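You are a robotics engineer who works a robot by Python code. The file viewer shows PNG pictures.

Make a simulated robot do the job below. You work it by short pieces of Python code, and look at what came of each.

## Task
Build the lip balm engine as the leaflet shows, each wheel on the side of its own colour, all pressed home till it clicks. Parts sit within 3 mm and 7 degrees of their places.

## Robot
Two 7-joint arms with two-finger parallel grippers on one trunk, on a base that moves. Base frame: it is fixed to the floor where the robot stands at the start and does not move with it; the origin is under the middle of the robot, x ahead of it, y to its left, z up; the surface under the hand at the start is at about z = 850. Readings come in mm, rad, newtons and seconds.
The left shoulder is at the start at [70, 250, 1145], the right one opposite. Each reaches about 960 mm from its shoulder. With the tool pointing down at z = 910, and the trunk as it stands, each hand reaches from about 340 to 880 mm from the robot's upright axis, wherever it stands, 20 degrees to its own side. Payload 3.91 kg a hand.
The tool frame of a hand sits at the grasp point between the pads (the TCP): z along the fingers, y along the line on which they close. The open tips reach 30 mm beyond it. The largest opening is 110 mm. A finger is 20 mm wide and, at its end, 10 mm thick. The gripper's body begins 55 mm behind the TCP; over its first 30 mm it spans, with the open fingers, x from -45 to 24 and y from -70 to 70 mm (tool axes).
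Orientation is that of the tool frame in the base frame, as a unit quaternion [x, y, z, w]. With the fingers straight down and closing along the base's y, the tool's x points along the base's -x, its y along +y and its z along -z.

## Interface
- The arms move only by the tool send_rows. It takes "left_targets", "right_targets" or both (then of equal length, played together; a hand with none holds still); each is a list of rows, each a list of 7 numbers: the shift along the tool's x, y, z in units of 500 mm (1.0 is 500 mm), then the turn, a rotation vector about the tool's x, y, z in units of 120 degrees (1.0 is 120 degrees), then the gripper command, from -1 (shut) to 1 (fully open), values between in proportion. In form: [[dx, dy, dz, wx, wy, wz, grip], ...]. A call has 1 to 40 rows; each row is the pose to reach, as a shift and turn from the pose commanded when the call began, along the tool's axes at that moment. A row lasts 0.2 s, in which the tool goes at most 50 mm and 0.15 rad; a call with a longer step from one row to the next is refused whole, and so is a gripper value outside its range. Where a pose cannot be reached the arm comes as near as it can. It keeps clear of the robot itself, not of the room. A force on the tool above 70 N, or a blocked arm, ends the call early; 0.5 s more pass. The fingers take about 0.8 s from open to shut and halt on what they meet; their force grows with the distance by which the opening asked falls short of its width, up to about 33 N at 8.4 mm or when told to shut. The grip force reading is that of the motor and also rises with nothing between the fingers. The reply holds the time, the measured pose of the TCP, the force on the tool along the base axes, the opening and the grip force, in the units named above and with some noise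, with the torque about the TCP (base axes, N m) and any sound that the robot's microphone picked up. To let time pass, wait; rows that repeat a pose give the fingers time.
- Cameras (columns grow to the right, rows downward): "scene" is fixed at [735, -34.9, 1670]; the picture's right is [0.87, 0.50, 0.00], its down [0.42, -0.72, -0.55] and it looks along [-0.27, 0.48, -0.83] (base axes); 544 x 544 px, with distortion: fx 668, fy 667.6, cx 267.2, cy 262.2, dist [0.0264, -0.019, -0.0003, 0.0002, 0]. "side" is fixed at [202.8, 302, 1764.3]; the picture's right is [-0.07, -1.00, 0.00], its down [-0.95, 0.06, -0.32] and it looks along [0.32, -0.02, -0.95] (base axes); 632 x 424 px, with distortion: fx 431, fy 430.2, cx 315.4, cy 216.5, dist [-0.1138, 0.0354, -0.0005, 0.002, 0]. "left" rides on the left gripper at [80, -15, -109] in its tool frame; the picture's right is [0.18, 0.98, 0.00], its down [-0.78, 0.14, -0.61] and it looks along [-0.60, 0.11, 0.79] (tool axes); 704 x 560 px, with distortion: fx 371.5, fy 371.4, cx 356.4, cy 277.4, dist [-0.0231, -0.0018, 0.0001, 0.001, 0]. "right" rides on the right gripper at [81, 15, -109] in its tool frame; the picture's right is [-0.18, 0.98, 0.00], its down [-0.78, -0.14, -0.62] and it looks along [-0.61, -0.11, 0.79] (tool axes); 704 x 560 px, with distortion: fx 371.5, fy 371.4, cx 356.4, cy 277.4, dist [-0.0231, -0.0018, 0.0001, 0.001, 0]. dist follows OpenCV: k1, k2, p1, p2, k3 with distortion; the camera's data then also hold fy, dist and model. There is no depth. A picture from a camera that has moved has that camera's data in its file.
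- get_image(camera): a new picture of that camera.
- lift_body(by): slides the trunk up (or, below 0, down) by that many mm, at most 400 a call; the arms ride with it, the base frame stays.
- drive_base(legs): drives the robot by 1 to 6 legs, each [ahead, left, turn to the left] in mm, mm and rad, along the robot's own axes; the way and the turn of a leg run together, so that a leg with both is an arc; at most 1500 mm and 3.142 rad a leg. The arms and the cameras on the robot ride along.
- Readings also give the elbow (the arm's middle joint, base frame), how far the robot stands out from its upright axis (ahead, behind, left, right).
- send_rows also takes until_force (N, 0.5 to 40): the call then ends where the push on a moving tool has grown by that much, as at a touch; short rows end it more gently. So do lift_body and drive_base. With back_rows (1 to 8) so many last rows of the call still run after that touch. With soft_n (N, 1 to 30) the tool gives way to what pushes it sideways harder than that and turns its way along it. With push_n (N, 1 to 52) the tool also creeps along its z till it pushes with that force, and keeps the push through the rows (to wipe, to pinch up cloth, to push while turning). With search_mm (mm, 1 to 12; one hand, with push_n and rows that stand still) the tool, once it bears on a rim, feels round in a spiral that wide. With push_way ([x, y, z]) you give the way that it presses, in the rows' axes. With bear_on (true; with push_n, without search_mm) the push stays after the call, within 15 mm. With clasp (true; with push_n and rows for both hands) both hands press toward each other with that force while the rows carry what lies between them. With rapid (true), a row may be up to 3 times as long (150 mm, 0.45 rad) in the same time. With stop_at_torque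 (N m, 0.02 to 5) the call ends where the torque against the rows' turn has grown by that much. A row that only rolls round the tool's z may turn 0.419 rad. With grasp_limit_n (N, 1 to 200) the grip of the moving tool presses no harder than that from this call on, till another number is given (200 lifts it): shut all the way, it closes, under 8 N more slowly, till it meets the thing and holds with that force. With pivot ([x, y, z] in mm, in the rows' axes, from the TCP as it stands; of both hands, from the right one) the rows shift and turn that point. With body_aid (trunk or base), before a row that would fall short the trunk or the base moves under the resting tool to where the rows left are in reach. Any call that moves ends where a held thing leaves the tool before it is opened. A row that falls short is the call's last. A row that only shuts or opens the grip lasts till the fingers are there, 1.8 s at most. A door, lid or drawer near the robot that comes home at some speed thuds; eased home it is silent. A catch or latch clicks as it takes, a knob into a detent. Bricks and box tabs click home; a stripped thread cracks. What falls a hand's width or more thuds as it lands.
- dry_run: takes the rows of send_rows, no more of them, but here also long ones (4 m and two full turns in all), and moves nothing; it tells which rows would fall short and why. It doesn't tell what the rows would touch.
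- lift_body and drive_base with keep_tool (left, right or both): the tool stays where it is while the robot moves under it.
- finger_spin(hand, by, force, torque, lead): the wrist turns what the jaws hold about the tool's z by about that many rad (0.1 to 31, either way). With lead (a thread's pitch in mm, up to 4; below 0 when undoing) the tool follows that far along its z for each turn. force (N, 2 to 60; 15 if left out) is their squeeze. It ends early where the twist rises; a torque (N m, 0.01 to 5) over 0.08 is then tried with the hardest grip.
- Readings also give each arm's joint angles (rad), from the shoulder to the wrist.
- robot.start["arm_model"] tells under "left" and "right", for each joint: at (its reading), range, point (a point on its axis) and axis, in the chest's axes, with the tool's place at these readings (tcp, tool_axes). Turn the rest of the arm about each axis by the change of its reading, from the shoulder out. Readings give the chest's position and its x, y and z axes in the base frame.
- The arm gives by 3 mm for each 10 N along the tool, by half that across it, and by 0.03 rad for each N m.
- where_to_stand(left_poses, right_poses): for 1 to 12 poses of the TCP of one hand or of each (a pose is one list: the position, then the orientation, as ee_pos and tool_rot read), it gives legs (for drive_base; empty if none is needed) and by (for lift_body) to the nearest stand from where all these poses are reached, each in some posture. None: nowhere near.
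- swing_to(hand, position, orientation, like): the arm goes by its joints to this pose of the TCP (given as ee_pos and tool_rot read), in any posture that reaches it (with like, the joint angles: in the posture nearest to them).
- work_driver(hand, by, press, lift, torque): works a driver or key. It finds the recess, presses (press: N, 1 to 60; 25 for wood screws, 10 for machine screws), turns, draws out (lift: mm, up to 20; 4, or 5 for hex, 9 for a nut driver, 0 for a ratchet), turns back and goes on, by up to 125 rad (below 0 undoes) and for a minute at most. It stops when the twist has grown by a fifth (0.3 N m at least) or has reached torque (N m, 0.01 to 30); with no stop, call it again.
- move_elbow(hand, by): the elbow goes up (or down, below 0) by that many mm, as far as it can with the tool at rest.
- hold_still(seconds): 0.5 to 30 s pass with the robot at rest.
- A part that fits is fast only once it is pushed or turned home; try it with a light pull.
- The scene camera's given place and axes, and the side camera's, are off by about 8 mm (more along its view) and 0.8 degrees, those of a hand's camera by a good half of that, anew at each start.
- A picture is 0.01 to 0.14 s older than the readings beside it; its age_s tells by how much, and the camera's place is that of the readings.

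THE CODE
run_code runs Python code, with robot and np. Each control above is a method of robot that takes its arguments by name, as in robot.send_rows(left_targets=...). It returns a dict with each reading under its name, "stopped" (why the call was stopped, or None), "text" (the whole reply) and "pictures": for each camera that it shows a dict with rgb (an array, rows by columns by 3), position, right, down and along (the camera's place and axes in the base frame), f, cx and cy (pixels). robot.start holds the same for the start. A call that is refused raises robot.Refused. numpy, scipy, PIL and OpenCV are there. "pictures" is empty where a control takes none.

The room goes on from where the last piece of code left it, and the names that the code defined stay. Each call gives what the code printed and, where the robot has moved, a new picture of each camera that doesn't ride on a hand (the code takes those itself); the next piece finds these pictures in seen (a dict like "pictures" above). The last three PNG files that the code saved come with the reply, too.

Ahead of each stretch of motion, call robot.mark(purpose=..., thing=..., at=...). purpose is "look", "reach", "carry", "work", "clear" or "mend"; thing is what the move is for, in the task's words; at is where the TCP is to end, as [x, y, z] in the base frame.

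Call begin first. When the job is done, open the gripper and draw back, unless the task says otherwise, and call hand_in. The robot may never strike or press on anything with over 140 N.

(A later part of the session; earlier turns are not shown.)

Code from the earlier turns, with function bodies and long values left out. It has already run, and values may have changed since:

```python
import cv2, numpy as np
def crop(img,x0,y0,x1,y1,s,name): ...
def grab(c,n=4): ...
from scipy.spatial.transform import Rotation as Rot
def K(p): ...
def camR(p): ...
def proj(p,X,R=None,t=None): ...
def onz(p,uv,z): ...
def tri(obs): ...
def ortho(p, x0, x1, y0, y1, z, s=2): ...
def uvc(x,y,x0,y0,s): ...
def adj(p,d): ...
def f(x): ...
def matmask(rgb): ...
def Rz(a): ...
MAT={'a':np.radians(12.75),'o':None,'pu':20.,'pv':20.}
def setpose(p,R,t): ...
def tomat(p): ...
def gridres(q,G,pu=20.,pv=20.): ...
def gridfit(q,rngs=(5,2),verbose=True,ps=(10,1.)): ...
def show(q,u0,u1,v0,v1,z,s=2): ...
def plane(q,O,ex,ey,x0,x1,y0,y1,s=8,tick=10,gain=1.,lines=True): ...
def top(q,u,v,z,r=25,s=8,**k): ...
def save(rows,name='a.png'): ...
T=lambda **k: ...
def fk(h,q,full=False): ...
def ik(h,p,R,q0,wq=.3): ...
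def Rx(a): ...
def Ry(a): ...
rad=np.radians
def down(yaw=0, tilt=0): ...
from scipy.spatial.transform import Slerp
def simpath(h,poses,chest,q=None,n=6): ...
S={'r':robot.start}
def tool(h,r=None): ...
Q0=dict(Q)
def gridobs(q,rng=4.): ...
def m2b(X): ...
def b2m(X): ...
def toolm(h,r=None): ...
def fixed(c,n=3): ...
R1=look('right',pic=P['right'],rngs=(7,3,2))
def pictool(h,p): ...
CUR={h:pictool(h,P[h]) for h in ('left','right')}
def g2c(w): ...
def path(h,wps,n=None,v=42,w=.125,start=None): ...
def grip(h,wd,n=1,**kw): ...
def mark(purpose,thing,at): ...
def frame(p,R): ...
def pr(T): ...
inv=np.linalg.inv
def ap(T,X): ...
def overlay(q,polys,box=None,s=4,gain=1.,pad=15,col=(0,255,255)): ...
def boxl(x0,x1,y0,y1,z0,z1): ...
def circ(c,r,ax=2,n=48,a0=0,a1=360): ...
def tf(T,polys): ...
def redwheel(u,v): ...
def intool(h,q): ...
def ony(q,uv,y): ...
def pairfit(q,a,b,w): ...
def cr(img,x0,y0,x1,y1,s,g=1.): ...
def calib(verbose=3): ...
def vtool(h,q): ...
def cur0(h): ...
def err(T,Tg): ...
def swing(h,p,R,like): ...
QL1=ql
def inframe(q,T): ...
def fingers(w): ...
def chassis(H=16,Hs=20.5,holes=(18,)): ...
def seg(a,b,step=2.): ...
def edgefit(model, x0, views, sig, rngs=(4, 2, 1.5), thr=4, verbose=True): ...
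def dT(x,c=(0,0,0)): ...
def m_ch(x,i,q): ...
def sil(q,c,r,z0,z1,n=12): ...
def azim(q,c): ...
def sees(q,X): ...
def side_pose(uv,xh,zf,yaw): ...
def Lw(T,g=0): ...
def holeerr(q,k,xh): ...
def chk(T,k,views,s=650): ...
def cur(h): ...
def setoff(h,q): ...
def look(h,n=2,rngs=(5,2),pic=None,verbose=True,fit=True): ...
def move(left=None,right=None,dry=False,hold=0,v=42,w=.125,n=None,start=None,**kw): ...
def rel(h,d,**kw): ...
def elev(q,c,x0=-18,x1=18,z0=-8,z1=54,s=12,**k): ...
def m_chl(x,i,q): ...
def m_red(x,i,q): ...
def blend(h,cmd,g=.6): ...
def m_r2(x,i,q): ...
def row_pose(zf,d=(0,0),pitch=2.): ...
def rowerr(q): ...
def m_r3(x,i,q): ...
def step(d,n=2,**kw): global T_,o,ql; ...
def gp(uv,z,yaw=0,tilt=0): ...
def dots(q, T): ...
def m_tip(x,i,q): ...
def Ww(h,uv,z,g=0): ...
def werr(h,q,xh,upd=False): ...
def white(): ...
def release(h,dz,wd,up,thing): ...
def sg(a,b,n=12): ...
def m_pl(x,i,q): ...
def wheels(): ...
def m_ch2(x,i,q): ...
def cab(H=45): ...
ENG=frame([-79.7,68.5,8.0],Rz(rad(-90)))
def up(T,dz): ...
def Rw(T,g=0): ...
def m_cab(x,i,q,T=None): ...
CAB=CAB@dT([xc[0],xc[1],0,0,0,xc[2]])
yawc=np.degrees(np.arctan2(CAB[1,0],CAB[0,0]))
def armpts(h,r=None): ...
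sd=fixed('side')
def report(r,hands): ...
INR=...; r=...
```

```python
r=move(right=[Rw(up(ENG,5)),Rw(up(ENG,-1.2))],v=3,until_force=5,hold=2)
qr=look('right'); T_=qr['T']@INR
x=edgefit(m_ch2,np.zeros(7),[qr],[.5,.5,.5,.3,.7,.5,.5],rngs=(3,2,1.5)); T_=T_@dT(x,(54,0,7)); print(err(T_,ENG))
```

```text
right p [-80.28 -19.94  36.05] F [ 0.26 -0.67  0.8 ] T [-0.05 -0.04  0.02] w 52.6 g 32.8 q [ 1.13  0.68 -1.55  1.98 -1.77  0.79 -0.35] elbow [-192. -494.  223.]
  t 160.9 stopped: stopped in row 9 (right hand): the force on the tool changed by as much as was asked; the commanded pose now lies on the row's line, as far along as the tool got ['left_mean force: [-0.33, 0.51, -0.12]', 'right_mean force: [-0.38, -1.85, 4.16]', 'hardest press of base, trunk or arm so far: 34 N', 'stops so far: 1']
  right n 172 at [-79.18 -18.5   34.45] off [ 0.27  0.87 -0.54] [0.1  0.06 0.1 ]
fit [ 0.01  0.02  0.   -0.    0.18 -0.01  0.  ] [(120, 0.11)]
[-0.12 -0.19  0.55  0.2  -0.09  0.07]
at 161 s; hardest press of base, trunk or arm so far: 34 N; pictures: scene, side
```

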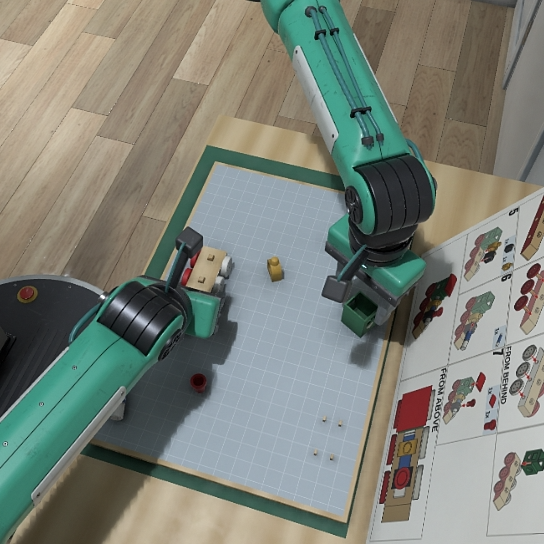

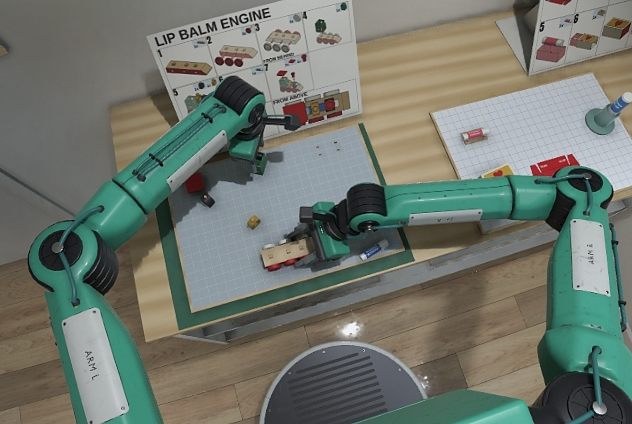

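```python
p,R=cur('right'); mark('clear','wheeled chassis',[-100,-135,150])
grip('right',72)
move(right=[(p+[0,-15,40],R,72),([-100,-135,150],down(-88,42),40)],left=[(*gp(CAB[:2,3],72,yawc),54),(*gp(CAB[:2,3],42,yawc),52)],v=25)
ql=look('left'); qr=look('right',3); sc=fixed('scene')
def m_top(x,i,q):
    T=ENG@dT([x[0],x[1],x[2],0,0,x[3]],(54,0,7)); c=ap(inv(T),q['position']); H=16;W=18
    o=[sg([0,-16,H if c[0]>0 else 0],[0,16,H if c[0]>0 else 0],20)]
    for s in (-1,1): o.append(sg([3,s*W,H],[105,s*W,H],40))
    if c[0]>125: o.append(sg([122,-16,3],[122,16,3],20))
    o.append(sg([108,-16,H],[108,16,H],20))
    return tf(T,o)
x=edgefit(m_top,np.zeros(4),[qr,sc],[2,2,.4,2],rngs=(3,2,1.2)); ENG=ENG@dT([x[0],x[1],x[2],0,0,x[3]],(54,0,7))
print(ql['T'][:3,3]-gp(CAB[:2,3],42,yawc)[0])
save([[overlay(qr,tf(ENG,chassis()),s=700,gain=1.3,pad=20),overlay(ql,tf(CAB,cab()),s=500,gain=1.5,pad=60),overlay(sc,tf(ENG,chassis()),s=600,gain=1.3)]])
```

```text
right p [-80.43 -19.7   36.35] F [-0.53 -0.08 -0.5 ] T [-0.02 -0.02 -0.01] w 71.6 g 0.1 q [ 1.13  0.68 -1.55  1.98 -1.77  0.79 -0.35] elbow [-192. -494.  223.]
  t 162.0 stopped: None ['left_mean force: [0.22, -0.06, 0.11]', 'right_mean force: [-0.02, -0.02, 0.02]', 'hardest press of base, trunk or arm so far: 34 N', 'stops so far: 1']
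left p [139.93  26.4   44.16] F [-0.63 -0.06 -0.3 ] T [ 0.01  0.03 -0.  ] w 52.1 g 0.0 q [ 1.45  0.22 -1.72  1.14  1.53 -1.36  2.  ] elbow [-95. 305. 313.]
right p [-101.48 -134.72  151.89] F [-1.21  0.07 -0.2 ] T [-0.02 -0.01 -0.03] w 41.7 g 0.1 q [ 1.25  1.02 -1.41  2.19 -1.4   0.93 -0.58] elbow [-271. -592.  298.]
  t 164.3 stopped: None ['hardest press of base, trunk or arm so far: 34 N', 'stops so far: 1']
  left n 261 at [140.04  23.48  41.46] off [ 1.3   0.25 -1.99] [-0.18  0.04  0.02]
  right n 529 at [ -99.97 -134.24  150.71] off [ 1.14  0.19 -0.36] [0.15 0.02 0.03]
fit [0.38 0.02 0.55 0.09] [(133, 0.15), (137, 0.12)]
[ 0.15 -0.56 -0.54]
at 164 s; hardest press of base, trunk or arm so far: 34 N; pictures: scene, side, a.png
```

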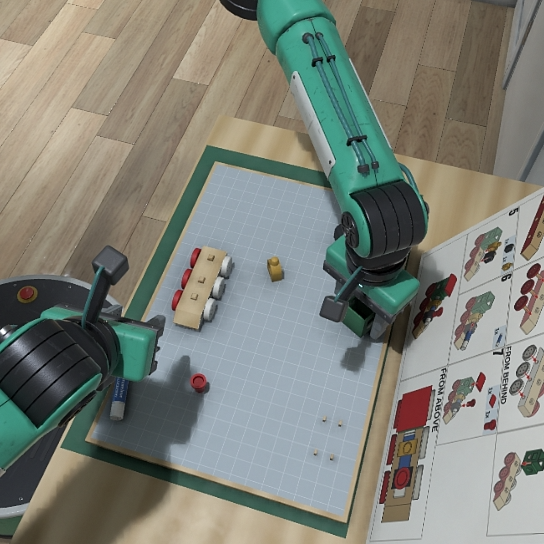

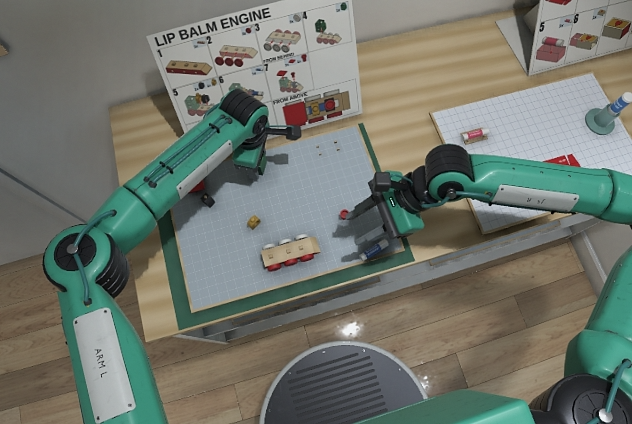

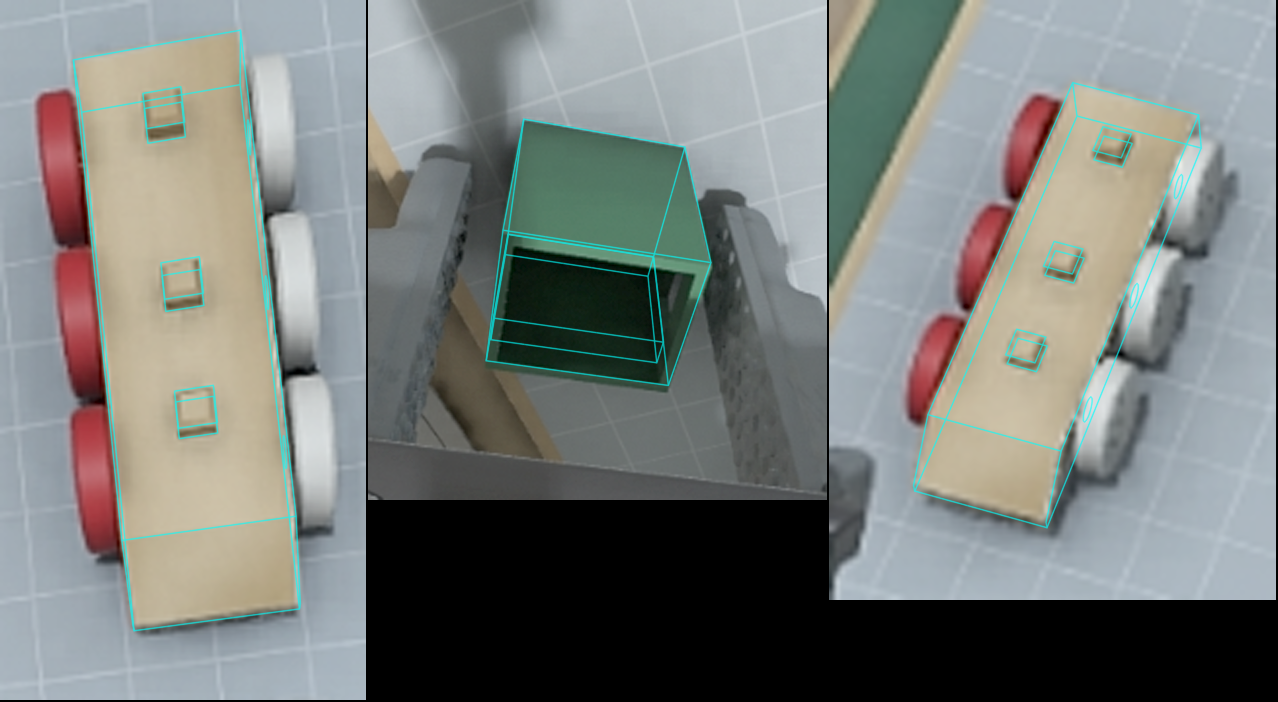

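```python
mark('reach','cab',cur('left')[0]); ql_open=ql
grip('left',0)
ql=look('left',3); sc=fixed('scene'); sd=fixed('side')
CAB=CAB@dT([1.17,0,0,0,0,0])
def cab(H=44.5): return boxl(-16,16,-18,18,0,H)+boxl(16,22,-18,18,0,32)
def m_cab2(x,i,q):
    T=CAB@dT([x[0],x[1],x[6],0,x[7],x[2]],(0,0,20)); H=44.5+x[3]; a=16+x[4]; b=18+x[5]
    if i==0: o=[sg([-a,-16,0],[-a,16,0],20),sg([-a,-16,H],[-a,16,H],20),sg([a,-15,H],[a,15,H],20),sg([-a,-b,2],[-a,-b,30]),sg([-a,b,2],[-a,b,30])]
    else: o=[sg([-a,-16,0],[-a,16,0],20),sg([-a,-b,2],[-a,-b,15]),sg([-a,b,2],[-a,b,30]),sg([-14,-b,0],[-3,-b,0])]
    return tf(T,o)
xc=edgefit(m_cab2,np.zeros(8),[ql,sc],[1,1,2,.5,.3,.2,.1,.2],rngs=(3,2,1.5))
CABf=CAB@dT([xc[0],xc[1],xc[6],0,xc[7],xc[2]],(0,0,20)); INL=inv(ql['T'])@CABf; print(INL)
save([[overlay(q,tf(CABf,cab()),s=600,gain=1.7,pad=20) for q in (ql,sc)]])
```

```text
left p [139.94  25.99  44.16] F [ 0.48  0.3  -0.5 ] T [-0.03 -0.04  0.02] w 35.6 g 32.6 q [ 1.45  0.21 -1.72  1.14  1.53 -1.36  2.  ] elbow [-95. 305. 313.]
  t 164.8 stopped: None ['left_mean force: [-0.08, 0.19, 0.12]', 'right_mean force: [-0.13, 0.1, 0.09]', 'hardest press of base, trunk or arm so far: 34 N', 'stops so far: 1']
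  left n 266 at [140.06  23.13  41.4 ] off [ 1.37  0.28 -2.04] [-0.18  0.03  0.03]
fit [-0.71 -0.51  0.32  1.67 -0.48  0.06  0.02  0.12] [(82, 0.09), (55, 0.11)]
[[-1.    0.   -0.   -2.12]
 [ 0.    1.    0.   -0.03]
 [ 0.    0.   -1.   41.38]
 [ 0.    0.    0.    1.  ]]
at 165 s; hardest press of base, trunk or arm so far: 34 N; pictures: scene, side, a.png
```

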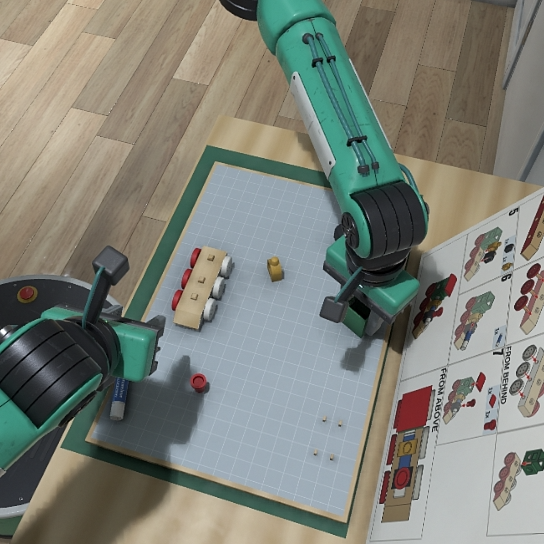

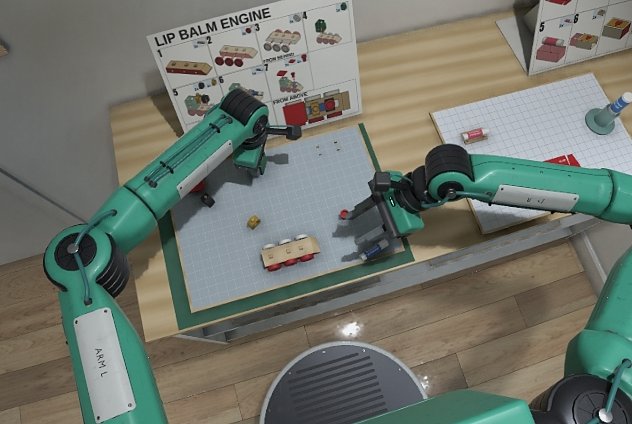

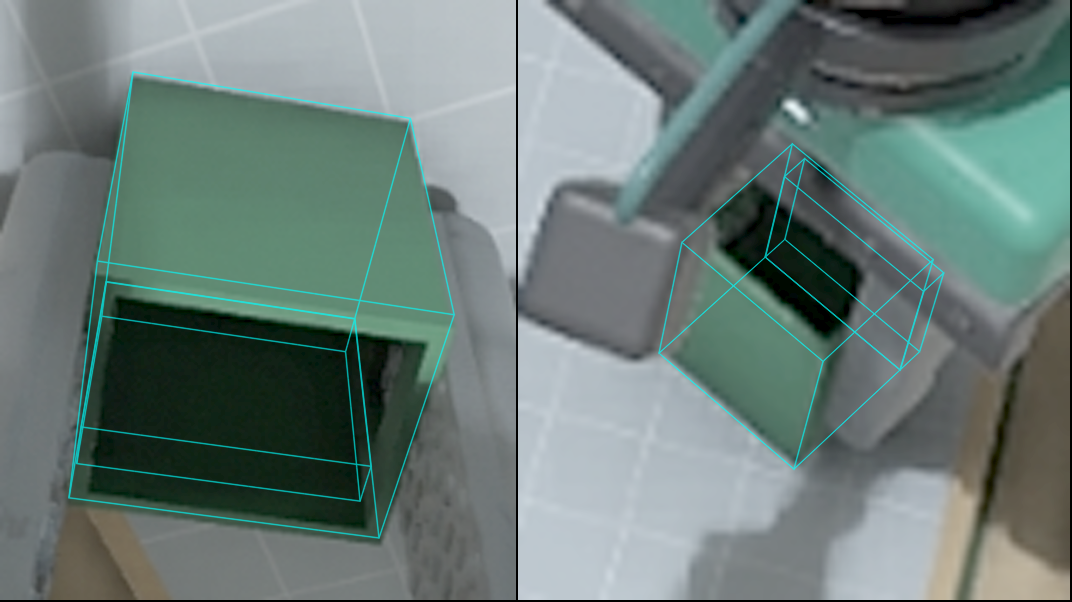

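```python
def m_cab3(x,i,q):
    T=CAB@dT([x[0],x[1],0,0,0,x[2]]); H=45+x[3]; a=16+x[4]; b=18+x[5]; t=2+x[6]
    c=ap(inv(CAB),q['position']); o=[]
    for s in (-1,1):
        o+= [sg([s*(a-t),-14,H],[s*(a-t),14,H]),sg([-12,s*(b-t),H],[12,s*(b-t),H])]
    o.append(sg([-a,-16,H if c[0]>-16 else 0],[-a,16,H if c[0]>-16 else 0]))
    if c[0]<-70: o.append(sg([a,-16,H],[a,16,H]))
    for s in (-1,1):
        z=0 if c[1]*s>18 else H; o.append(sg([-13,s*b,z],[13,s*b,z]))
        if (c[1]*s>18)!=(c[0]<-16): o.append(sg([-a,s*b,3],[-a,s*b,42]))
    return tf(T,o)
Vs=[ql_open,QL1,Q0['scene'],Q0['right'],R1]
x3=edgefit(m_cab3,np.zeros(7),Vs,[1,1,2,1,1,.2,.3],rngs=(2,1.2,1))
save([[overlay(q,m_cab3(x3,0,q),s=480,gain=1.7,pad=8) for q in Vs[i:i+3]] for i in (0,3)])
```

```text
fit [-0.6  -0.03 -0.02  1.02 -0.51  0.02  0.13] [(118, 0.11), (119, 0.09), (87, 0.09), (95, 0.15), (91, 0.1)]
at 165 s; hardest press of base, trunk or arm so far: 34 N; pictures: a.png
```

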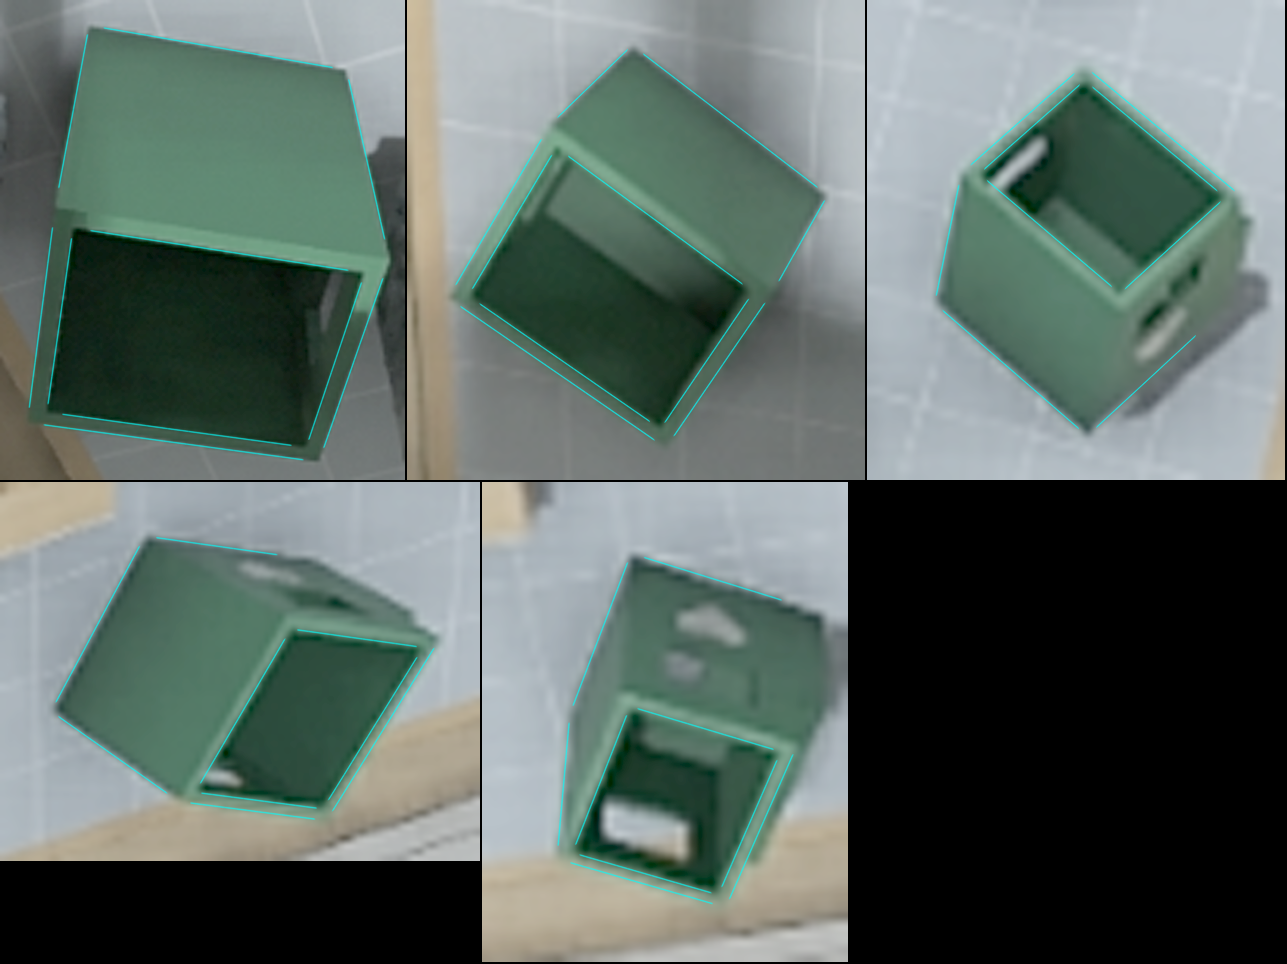

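```python
def cab(H=46): return boxl(-15.5,15.5,-18,18,0,H)+boxl(15.5,21.5,-18,18,0,32)
save([[plane(inframe(qr,ENG),[0,0,16],[1,0,0],[0,1,0],-5,100,-12,12,14,tick=2)],[plane(inframe(qr,ENG),[0,0,20.5],[1,0,0],[0,1,0],-5,100,-12,12,14,tick=2)],[plane(inframe(sd,ENG),[0,0,20.5],[1,0,0],[0,1,0],-5,100,-12,12,14,tick=2)]],'b.png')
def onE(X,Z=16): return ENG@frame([X,0,Z],np.eye(3))
Tg=onE(17.7)
def via(Ta,Tb,f,z):
    R=Slerp([0,1],Rot.from_matrix([Ta[:3,:3],Tb[:3,:3]]))(f).as_matrix(); p=Ta[:3,3]+(Tb[:3,3]-Ta[:3,3])*f; p[2]=z; return frame(p,R)
L=[Lw(up(CABf,25)),Lw(via(CABf,Tg,.3,60)),Lw(via(CABf,Tg,.97,52)),Lw(up(Tg,12))]
r=move(left=L,dry=True,v=30,w=.135)
if 'every row' in r['text']:
    mark('carry','cab onto the rear stud',Lw(Tg)[0])
    move(left=L,v=30,w=.135)
    ql=look('left'); qr=look('right',3); sc=fixed('scene'); T_=ql['T']@INL; print(err(T_,Tg))
    save([[overlay(q,tf(T_,cab())+tf(ENG,chassis()),s=650,gain=1.5,pad=20) for q in (ql,qr,sc)]])
```

```text
23 every row is in reach
left p [-79.82  54.53  79.08] F [-0.44  0.31  0.3 ] T [ 0.02 -0.02  0.  ] w 35.6 g 32.6 q [ 1.55  0.5  -1.81  2.    1.44 -1.35 -0.06] elbow [-127.  413.  352.]
  t 169.8 stopped: None ['hardest press of base, trunk or arm so far: 34 N', 'stops so far: 1']
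  left n 360 at [-79.72  56.01  76.87] off [-0.74 -1.16 -0.66] [0.11 0.12 0.09]
  right n 537 at [ -99.86 -133.9   150.49] off [ 1.1   0.29 -0.47] [0.16 0.   0.03]
[ 0.08  3.44 10.94  0.08  0.02 -0.12]
at 170 s; hardest press of base, trunk or arm so far: 34 N; pictures: scene, side, b.png, a.png
```

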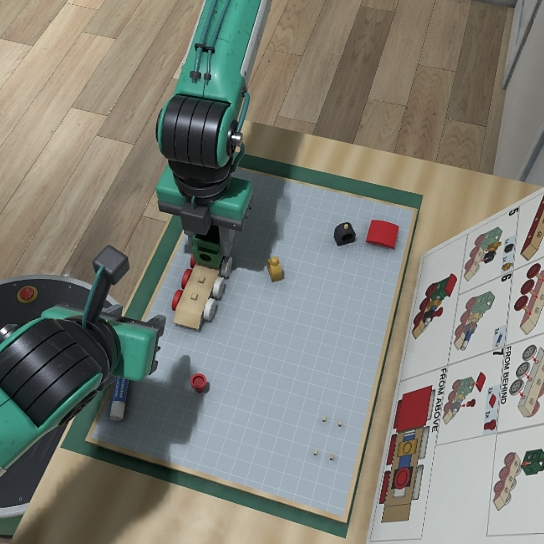

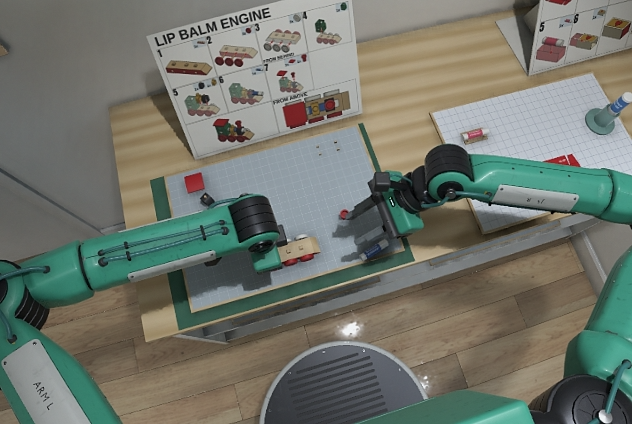

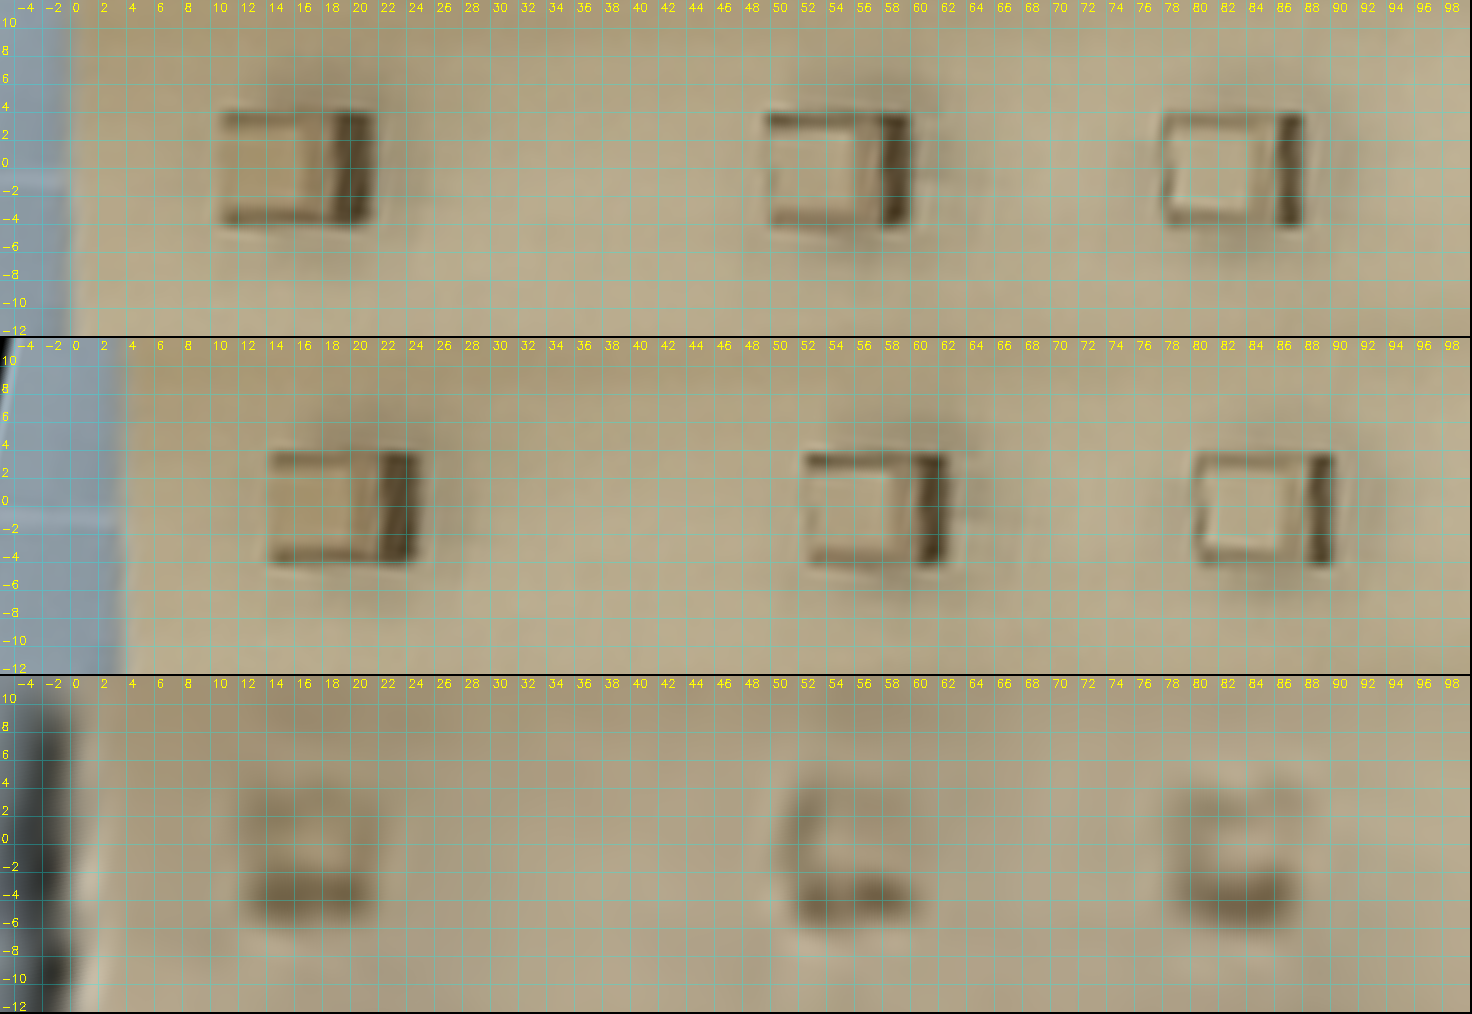

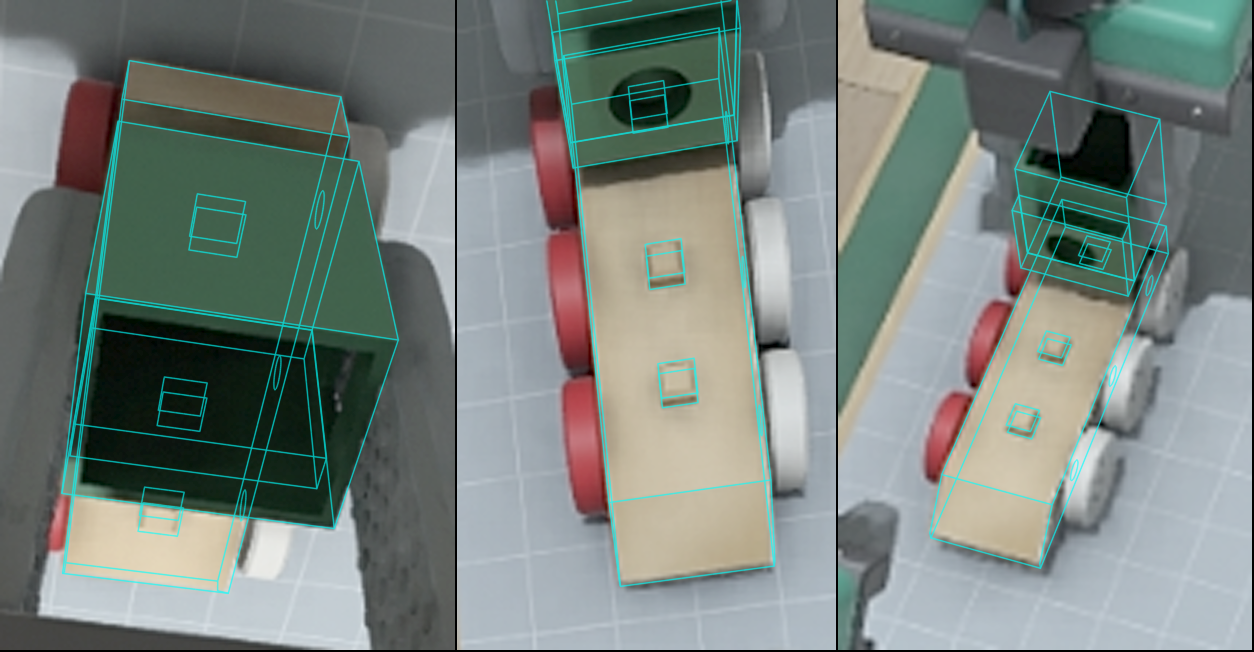

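```python
Tg=onE(17.5)
def seat(h,Tg,IN,z1,thing,uf=6,over=1.5):
    global T_,qq
    f=lambda T:(*pr(T@inv(IN)),0)
    move(**{h:[f(up(Tg,z1))]},n=2); cmd=cur(h)
    qq=look(h,verbose=False); T_=qq['T']@IN; print('  err',err(T_,Tg)); e_=err(T_,Tg)
    p,R=cur(h); d=-.6*e_[:2]
    mark('work',thing+', pressed home',f(Tg)[0])
    r=move(**{h:[(p+[*d,-.8],R),(p+[*d,-e_[2]-over],R)]},v=1.6,until_force=uf)
    qq=look(h,verbose=False); T_=qq['T']@IN; print('  err',err(T_,Tg)); return r
def press(h,Tg,IN,dz,dxy=(0,0)):
    global T_,qq
    r=rel(h,[*dxy,-dz],v=2,hold=2); qq=look(h,verbose=False); T_=qq['T']@IN; print('  err',err(T_,Tg)); return r
r=seat('left',Tg,INL,7,'cab')
```

```text
left p [-79.83  52.69  76.08] F [-0.19 -0.37 -0.3 ] T [-0.02 -0.03 -0.01] w 35.6 g 32.8 q [ 1.54  0.5  -1.81  1.99  1.44 -1.35 -0.06] elbow [-125.  412.  349.]
  t 170.6 stopped: None ['hardest press of base, trunk or arm so far: 34 N', 'stops so far: 1']
  err [ 0.58  0.42  7.62  0.07  0.05 -0.01]
left p [-80.43  52.73  67.69] F [0.94 0.09 3.6 ] T [-0.01 -0.02  0.04] w 35.6 g 33.0 q [ 1.53  0.5  -1.81  1.99  1.42 -1.34 -0.05] elbow [-123.  413.  346.]
  t 172.7 stopped: None ['heard: snap', 'hardest press of base, trunk or arm so far: 34 N', 'stops so far: 1']
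  err [-0.5  -0.11 -0.31 -0.01  0.    0.01]
at 173 s; hardest press of base, trunk or arm so far: 34 N; pictures: scene, side
```

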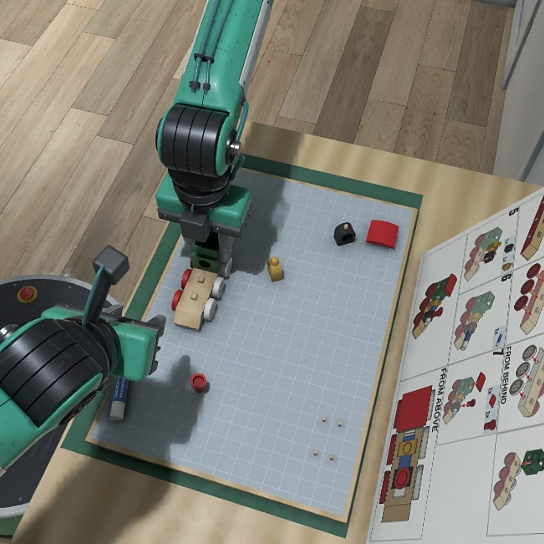

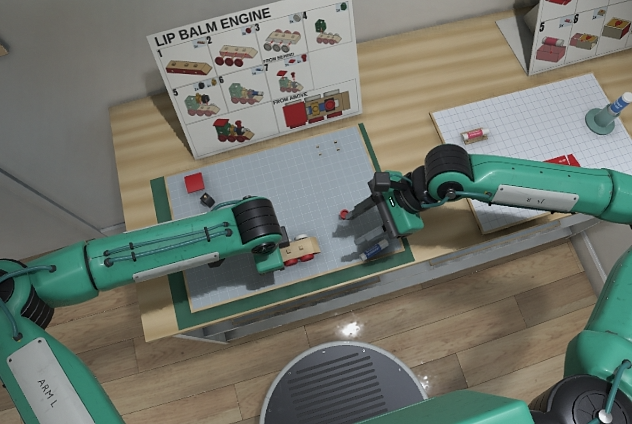

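```python
press('left',Tg,INL,4); qa=qq
r=rel('left',[0,0,7.8],v=4); qb=look('left',verbose=False); print(err(qb['T']@INL,Tg))
save([[overlay(q,tf(q['T']@INL@frame([-17.5,0,-16],np.eye(3)),chassis()),box=(280,140,450,260),s=4,gain=1.6) for q in (qa,qb)]])
```

```text
left p [-80.53  52.75  67.59] F [ 0.91  1.74 12.6 ] T [-0.02  0.07 -0.  ] w 35.6 g 32.5 q [ 1.53  0.5  -1.81  1.99  1.42 -1.34 -0.05] elbow [-122.  414.  347.]
  t 174.0 stopped: None ['left_mean force: [0.55, 1.45, 12.71]', 'right_mean force: [-0.09, 0.1, -0.19]', 'hardest press of base, trunk or arm so far: 34 N', 'stops so far: 1']
  err [-0.58 -0.18 -0.42 -0.06 -0.03  0.02]
left p [-80.15  50.82  71.09] F [-0.41 -0.01 -0.2 ] T [ 0.03  0.01 -0.02] w 35.6 g 32.7 q [ 1.53  0.49 -1.81  1.99  1.43 -1.35 -0.05] elbow [-124.  412.  346.]
  t 175.3 stopped: None ['hardest press of base, trunk or arm so far: 34 N', 'stops so far: 1']
[ 0.14 -0.37  2.9   0.11  0.06 -0.01]
at 175 s; hardest press of base, trunk or arm so far: 34 N; pictures: scene, side, a.png
```

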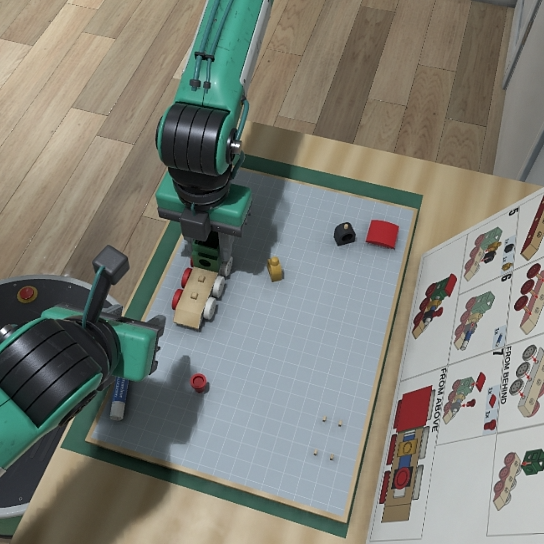

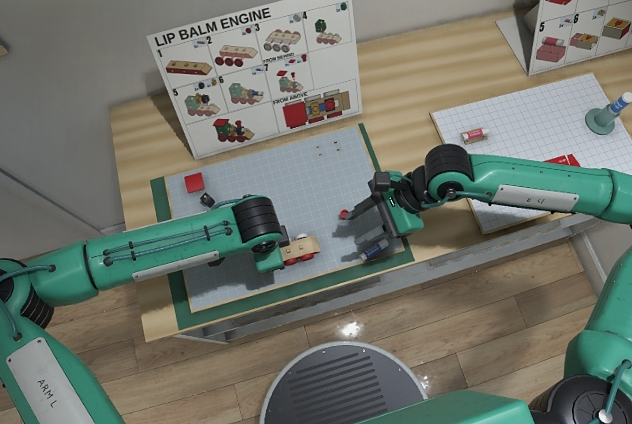

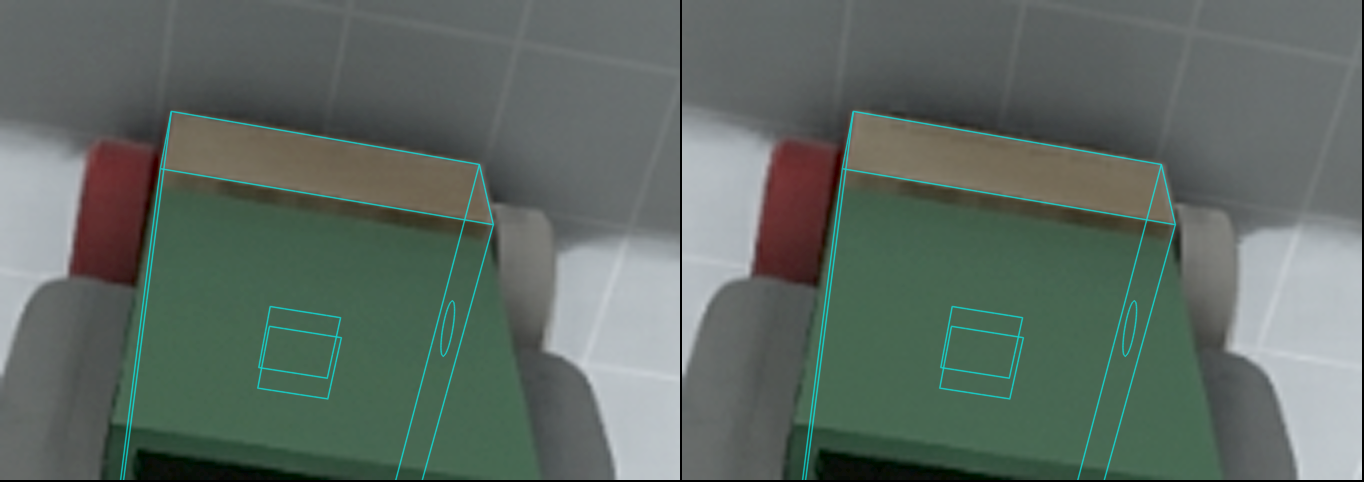

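```python
rel('left',[0,0,-3.5],n=3)
p,R=cur('left'); mark('clear','cab',p+[0,0,45])
grip('left',52)
GOLD=frame([9.7,69.0,0],Rz(rad(32.1)))
move(left=[(p+[0,0,45],R,52)],v=25)
mark('reach','gold saddle',gp(GOLD[:2,3],37,-147.9)[0])
move(left=[(*gp(GOLD[:2,3],100,-147.9),46),(*gp(GOLD[:2,3],76,-147.9),44)],v=25)
ql=look('left',3); qr=look('right',3); sc=fixed('scene')
def face(q,T,xf,s=11,gain=1.5): return plane(inframe(q,T),[xf,0,0],[0,1,0],[0,0,1],-18,18,-6,42,s,tick=2,gain=gain)
save([[face(ql,GOLD,7),face(qr,GOLD,-7),face(Q0['right'],GOLD,-7)],[cr(ql['rgb'],290,160,430,290,4,1.4),top(ql,*GOLD[:2,3],0,25,10,tick=5)]])
```

```text
left p [-79.35  51.66  67.49] F [0.03 1.02 2.4 ] T [-0.1   0.03 -0.02] w 35.6 g 33.0 q [ 1.53  0.49 -1.81  1.99  1.42 -1.34 -0.05] elbow [-124.  410.  346.]
  t 176.2 stopped: None ['hardest press of base, trunk or arm so far: 34 N', 'stops so far: 1']
left p [-81.08  51.23  66.2 ] F [-0.67 -0.26 -0.9 ] T [-0.02  0.01 -0.  ] w 51.4 g 0.0 q [ 1.53  0.5  -1.81  1.99  1.42 -1.34 -0.05] elbow [-124.  410.  346.]
  t 176.9 stopped: None ['left_mean force: [0.15, 0.21, 0.78]', 'right_mean force: [0.05, 0.0, 0.11]', 'hardest press of base, trunk or arm so far: 34 N', 'stops so far: 1']
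left p [-80.32  51.47 112.63] F [-0.49  0.11  0.5 ] T [0. 0. 0.] w 51.4 g 0.1 q [ 1.59  0.51 -1.75  2.02  1.5  -1.4  -0.06] elbow [-126.  414.  366.]
  t 178.3 stopped: None ['hardest press of base, trunk or arm so far: 34 N', 'stops so far: 1']
left p [11.11 68.22 76.79] F [-0.84  0.81 -0.5 ] T [ 0.02 -0.02  0.03] w 45.7 g 0.0 q [ 1.55  0.48 -1.79  1.74  1.5  -1.35 -1.31] elbow [-121.  409.  351.]
  t 181.1 stopped: None ['hardest press of base, trunk or arm so far: 34 N', 'stops so far: 1']
  left n 580 at [11.37 68.94 74.94] off [-1.06 -0.65  0.41] [-0.02  0.04  0.07]
  right n 543 at [ -99.93 -133.96  150.6 ] off [ 1.1   0.19 -0.35] [0.16 0.01 0.03]
at 181 s; hardest press of base, trunk or arm so far: 34 N; pictures: scene, side, a.png
```

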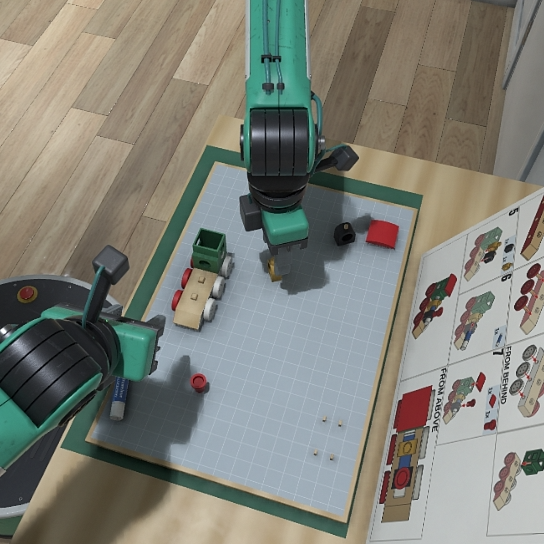

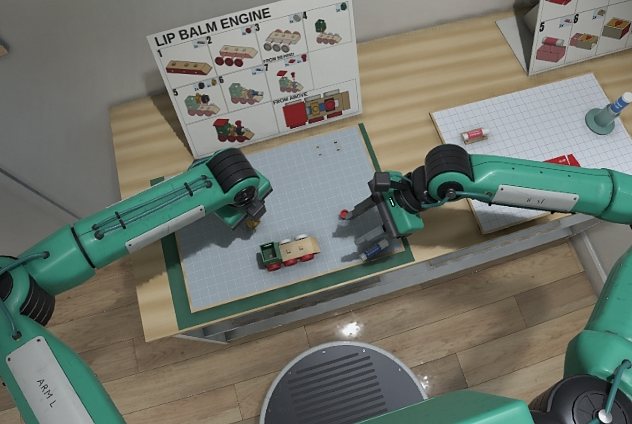

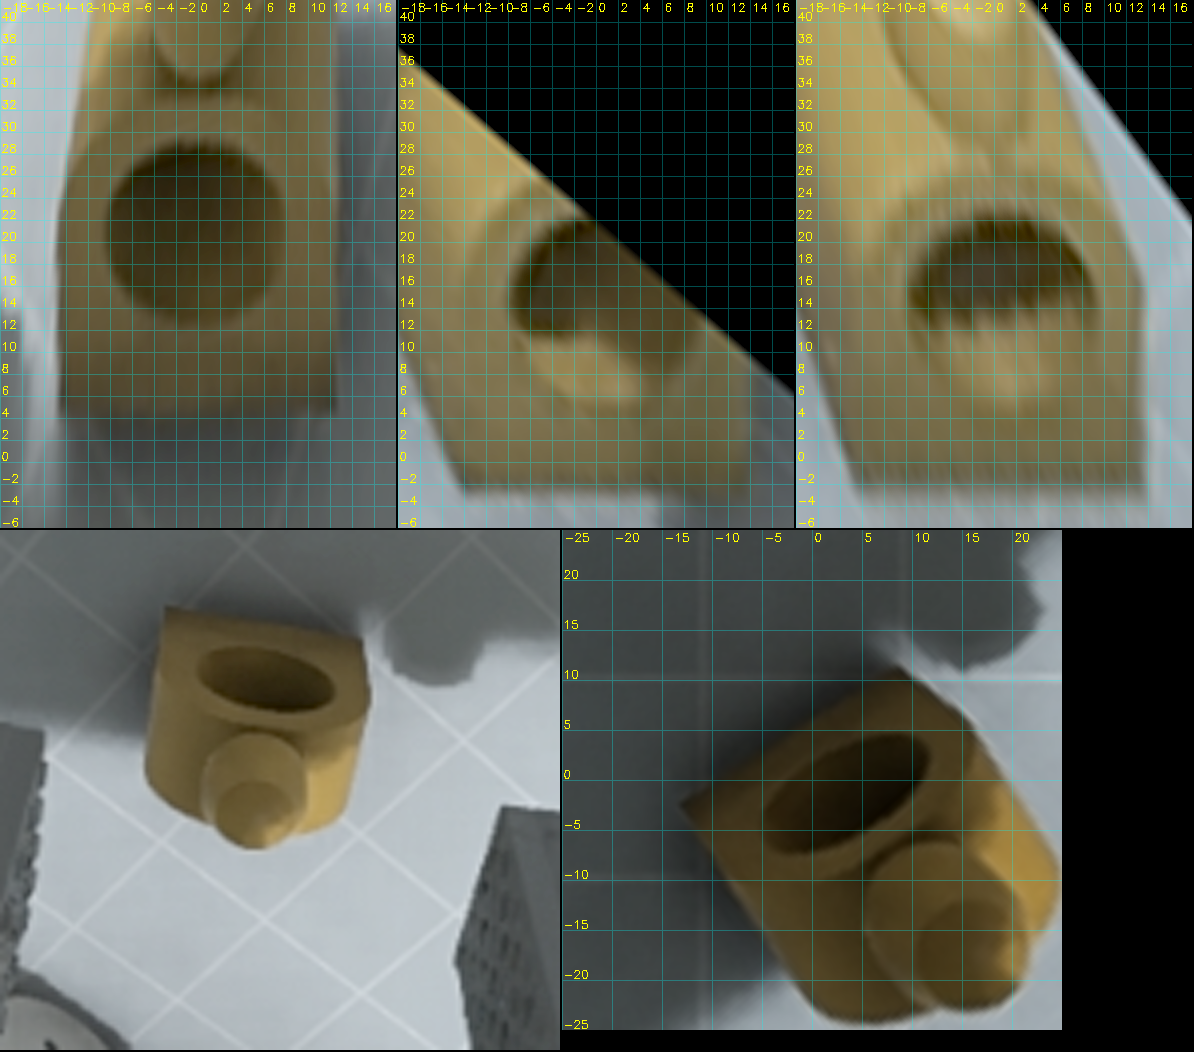

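```python
def saddle(L,W=12.7,zb=16.7,rb=8.3):
    o=[]
    for s in (-1,1):
        o+=[[[s*L,-W,zb],[s*L,-W,0],[s*L,W,0],[s*L,W,zb]],circ([s*L,0,zb],W,0,24,0,180),circ([s*L,0,zb],rb,0,36),[[-L,s*W,0],[L,s*W,0]]]
    return o
SD={'W':12.7,'zb':16.7,'rb':8.3}
def mk_sad(T0,L0,hand=False):
    def m(x,i,q):
        T=T0@dT([x[0],x[1],x[7],0,0,x[2]]); L=L0+x[3]; W=SD['W']+x[4]; zb=SD['zb']+x[5]; rb=SD['rb']+x[6]
        c=ap(inv(T0),q['position']); s=np.sign(c[0]); t=np.sign(c[1]); o=[sg([s*L,-11,0],[s*L,11,0],16)]
        if abs(c[0])/c[2]>.2: o.append(circ([s*L,0,zb],rb,0,24,-10,190))
        o.append(circ([-s*L,0,zb],W,0,10,15,55)); o.append(circ([-s*L,0,zb],W,0,10,125,165))
        if not hand:
            o.append(sg([s*L,-t*W,2],[s*L,-t*W,15],8))
            if abs(c[1])>40: o+=[sg([-5,t*W,0],[5,t*W,0],8),sg([-s*L,t*W,2],[-s*L,t*W,15],8)]
        return tf(T,o)
    return m
Vs=[ql,Q0['right'],Q0['left'],Q0['scene'],QL1,R1]
m=mk_sad(GOLD,7); x=edgefit(m,[-1.8,0,0,0,0,0,0,0],Vs,[1,1,3,.5,.5,.5,.5,.01],rngs=(3,1.5,1))
ims=[overlay(q,m(x,0,q),s=240,gain=1.5,pad=8) for q in Vs]
GOLD=GOLD@dT([x[0],x[1],0,0,0,x[2]]); LG=7+x[3]; SD={'W':12.7+x[4],'zb':16.7+x[5],'rb':8.3+x[6]}; print(SD,LG)
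BLK=frame([89.75,155.4,0],Rz(rad(-57)))
Vs=[Q0['left'],Q0['scene'],QL1,R1,Q0['side']]
m=mk_sad(BLK,9); x=edgefit(m,np.zeros(8),Vs,[1,1,5,.5,.1,.1,.1,.01],rngs=(2,1.5,1))
save([ims,[overlay(q,m(x,0,q),s=280,gain=1.8,pad=8) for q in Vs]])
BLK=BLK@dT([x[0],x[1],0,0,0,x[2]]); LB=9+x[3]
def yawof(T): return np.degrees(np.arctan2(T[1,0],T[0,0]))
print(GOLD[:2,3],yawof(GOLD),BLK[:2,3],yawof(BLK))
```

```text
fit [-1.82 -0.58  0.3  -0.    0.25  0.24  0.23  0.  ] [(71, 0.05), (76, 0.08), (56, 0.15), (56, 0.12), (61, 0.12), (79, 0.08)]
{'W': np.float64(12.948782999541596), 'zb': np.float64(16.94046720257021), 'rb': np.float64(8.525599087506047)} 6.995496672839723
fit [-0.48  0.27  1.77 -0.07 -0.04 -0.05 -0.18 -0.  ] [(86, 0.07), (85, 0.06), (87, 0.09), (62, 0.14), (62, 0.07)]
[ 8.47 67.54] 32.40100661019953 [ 89.71 155.95] -55.22579435447345
at 181 s; hardest press of base, trunk or arm so far: 34 N; pictures: a.png
```

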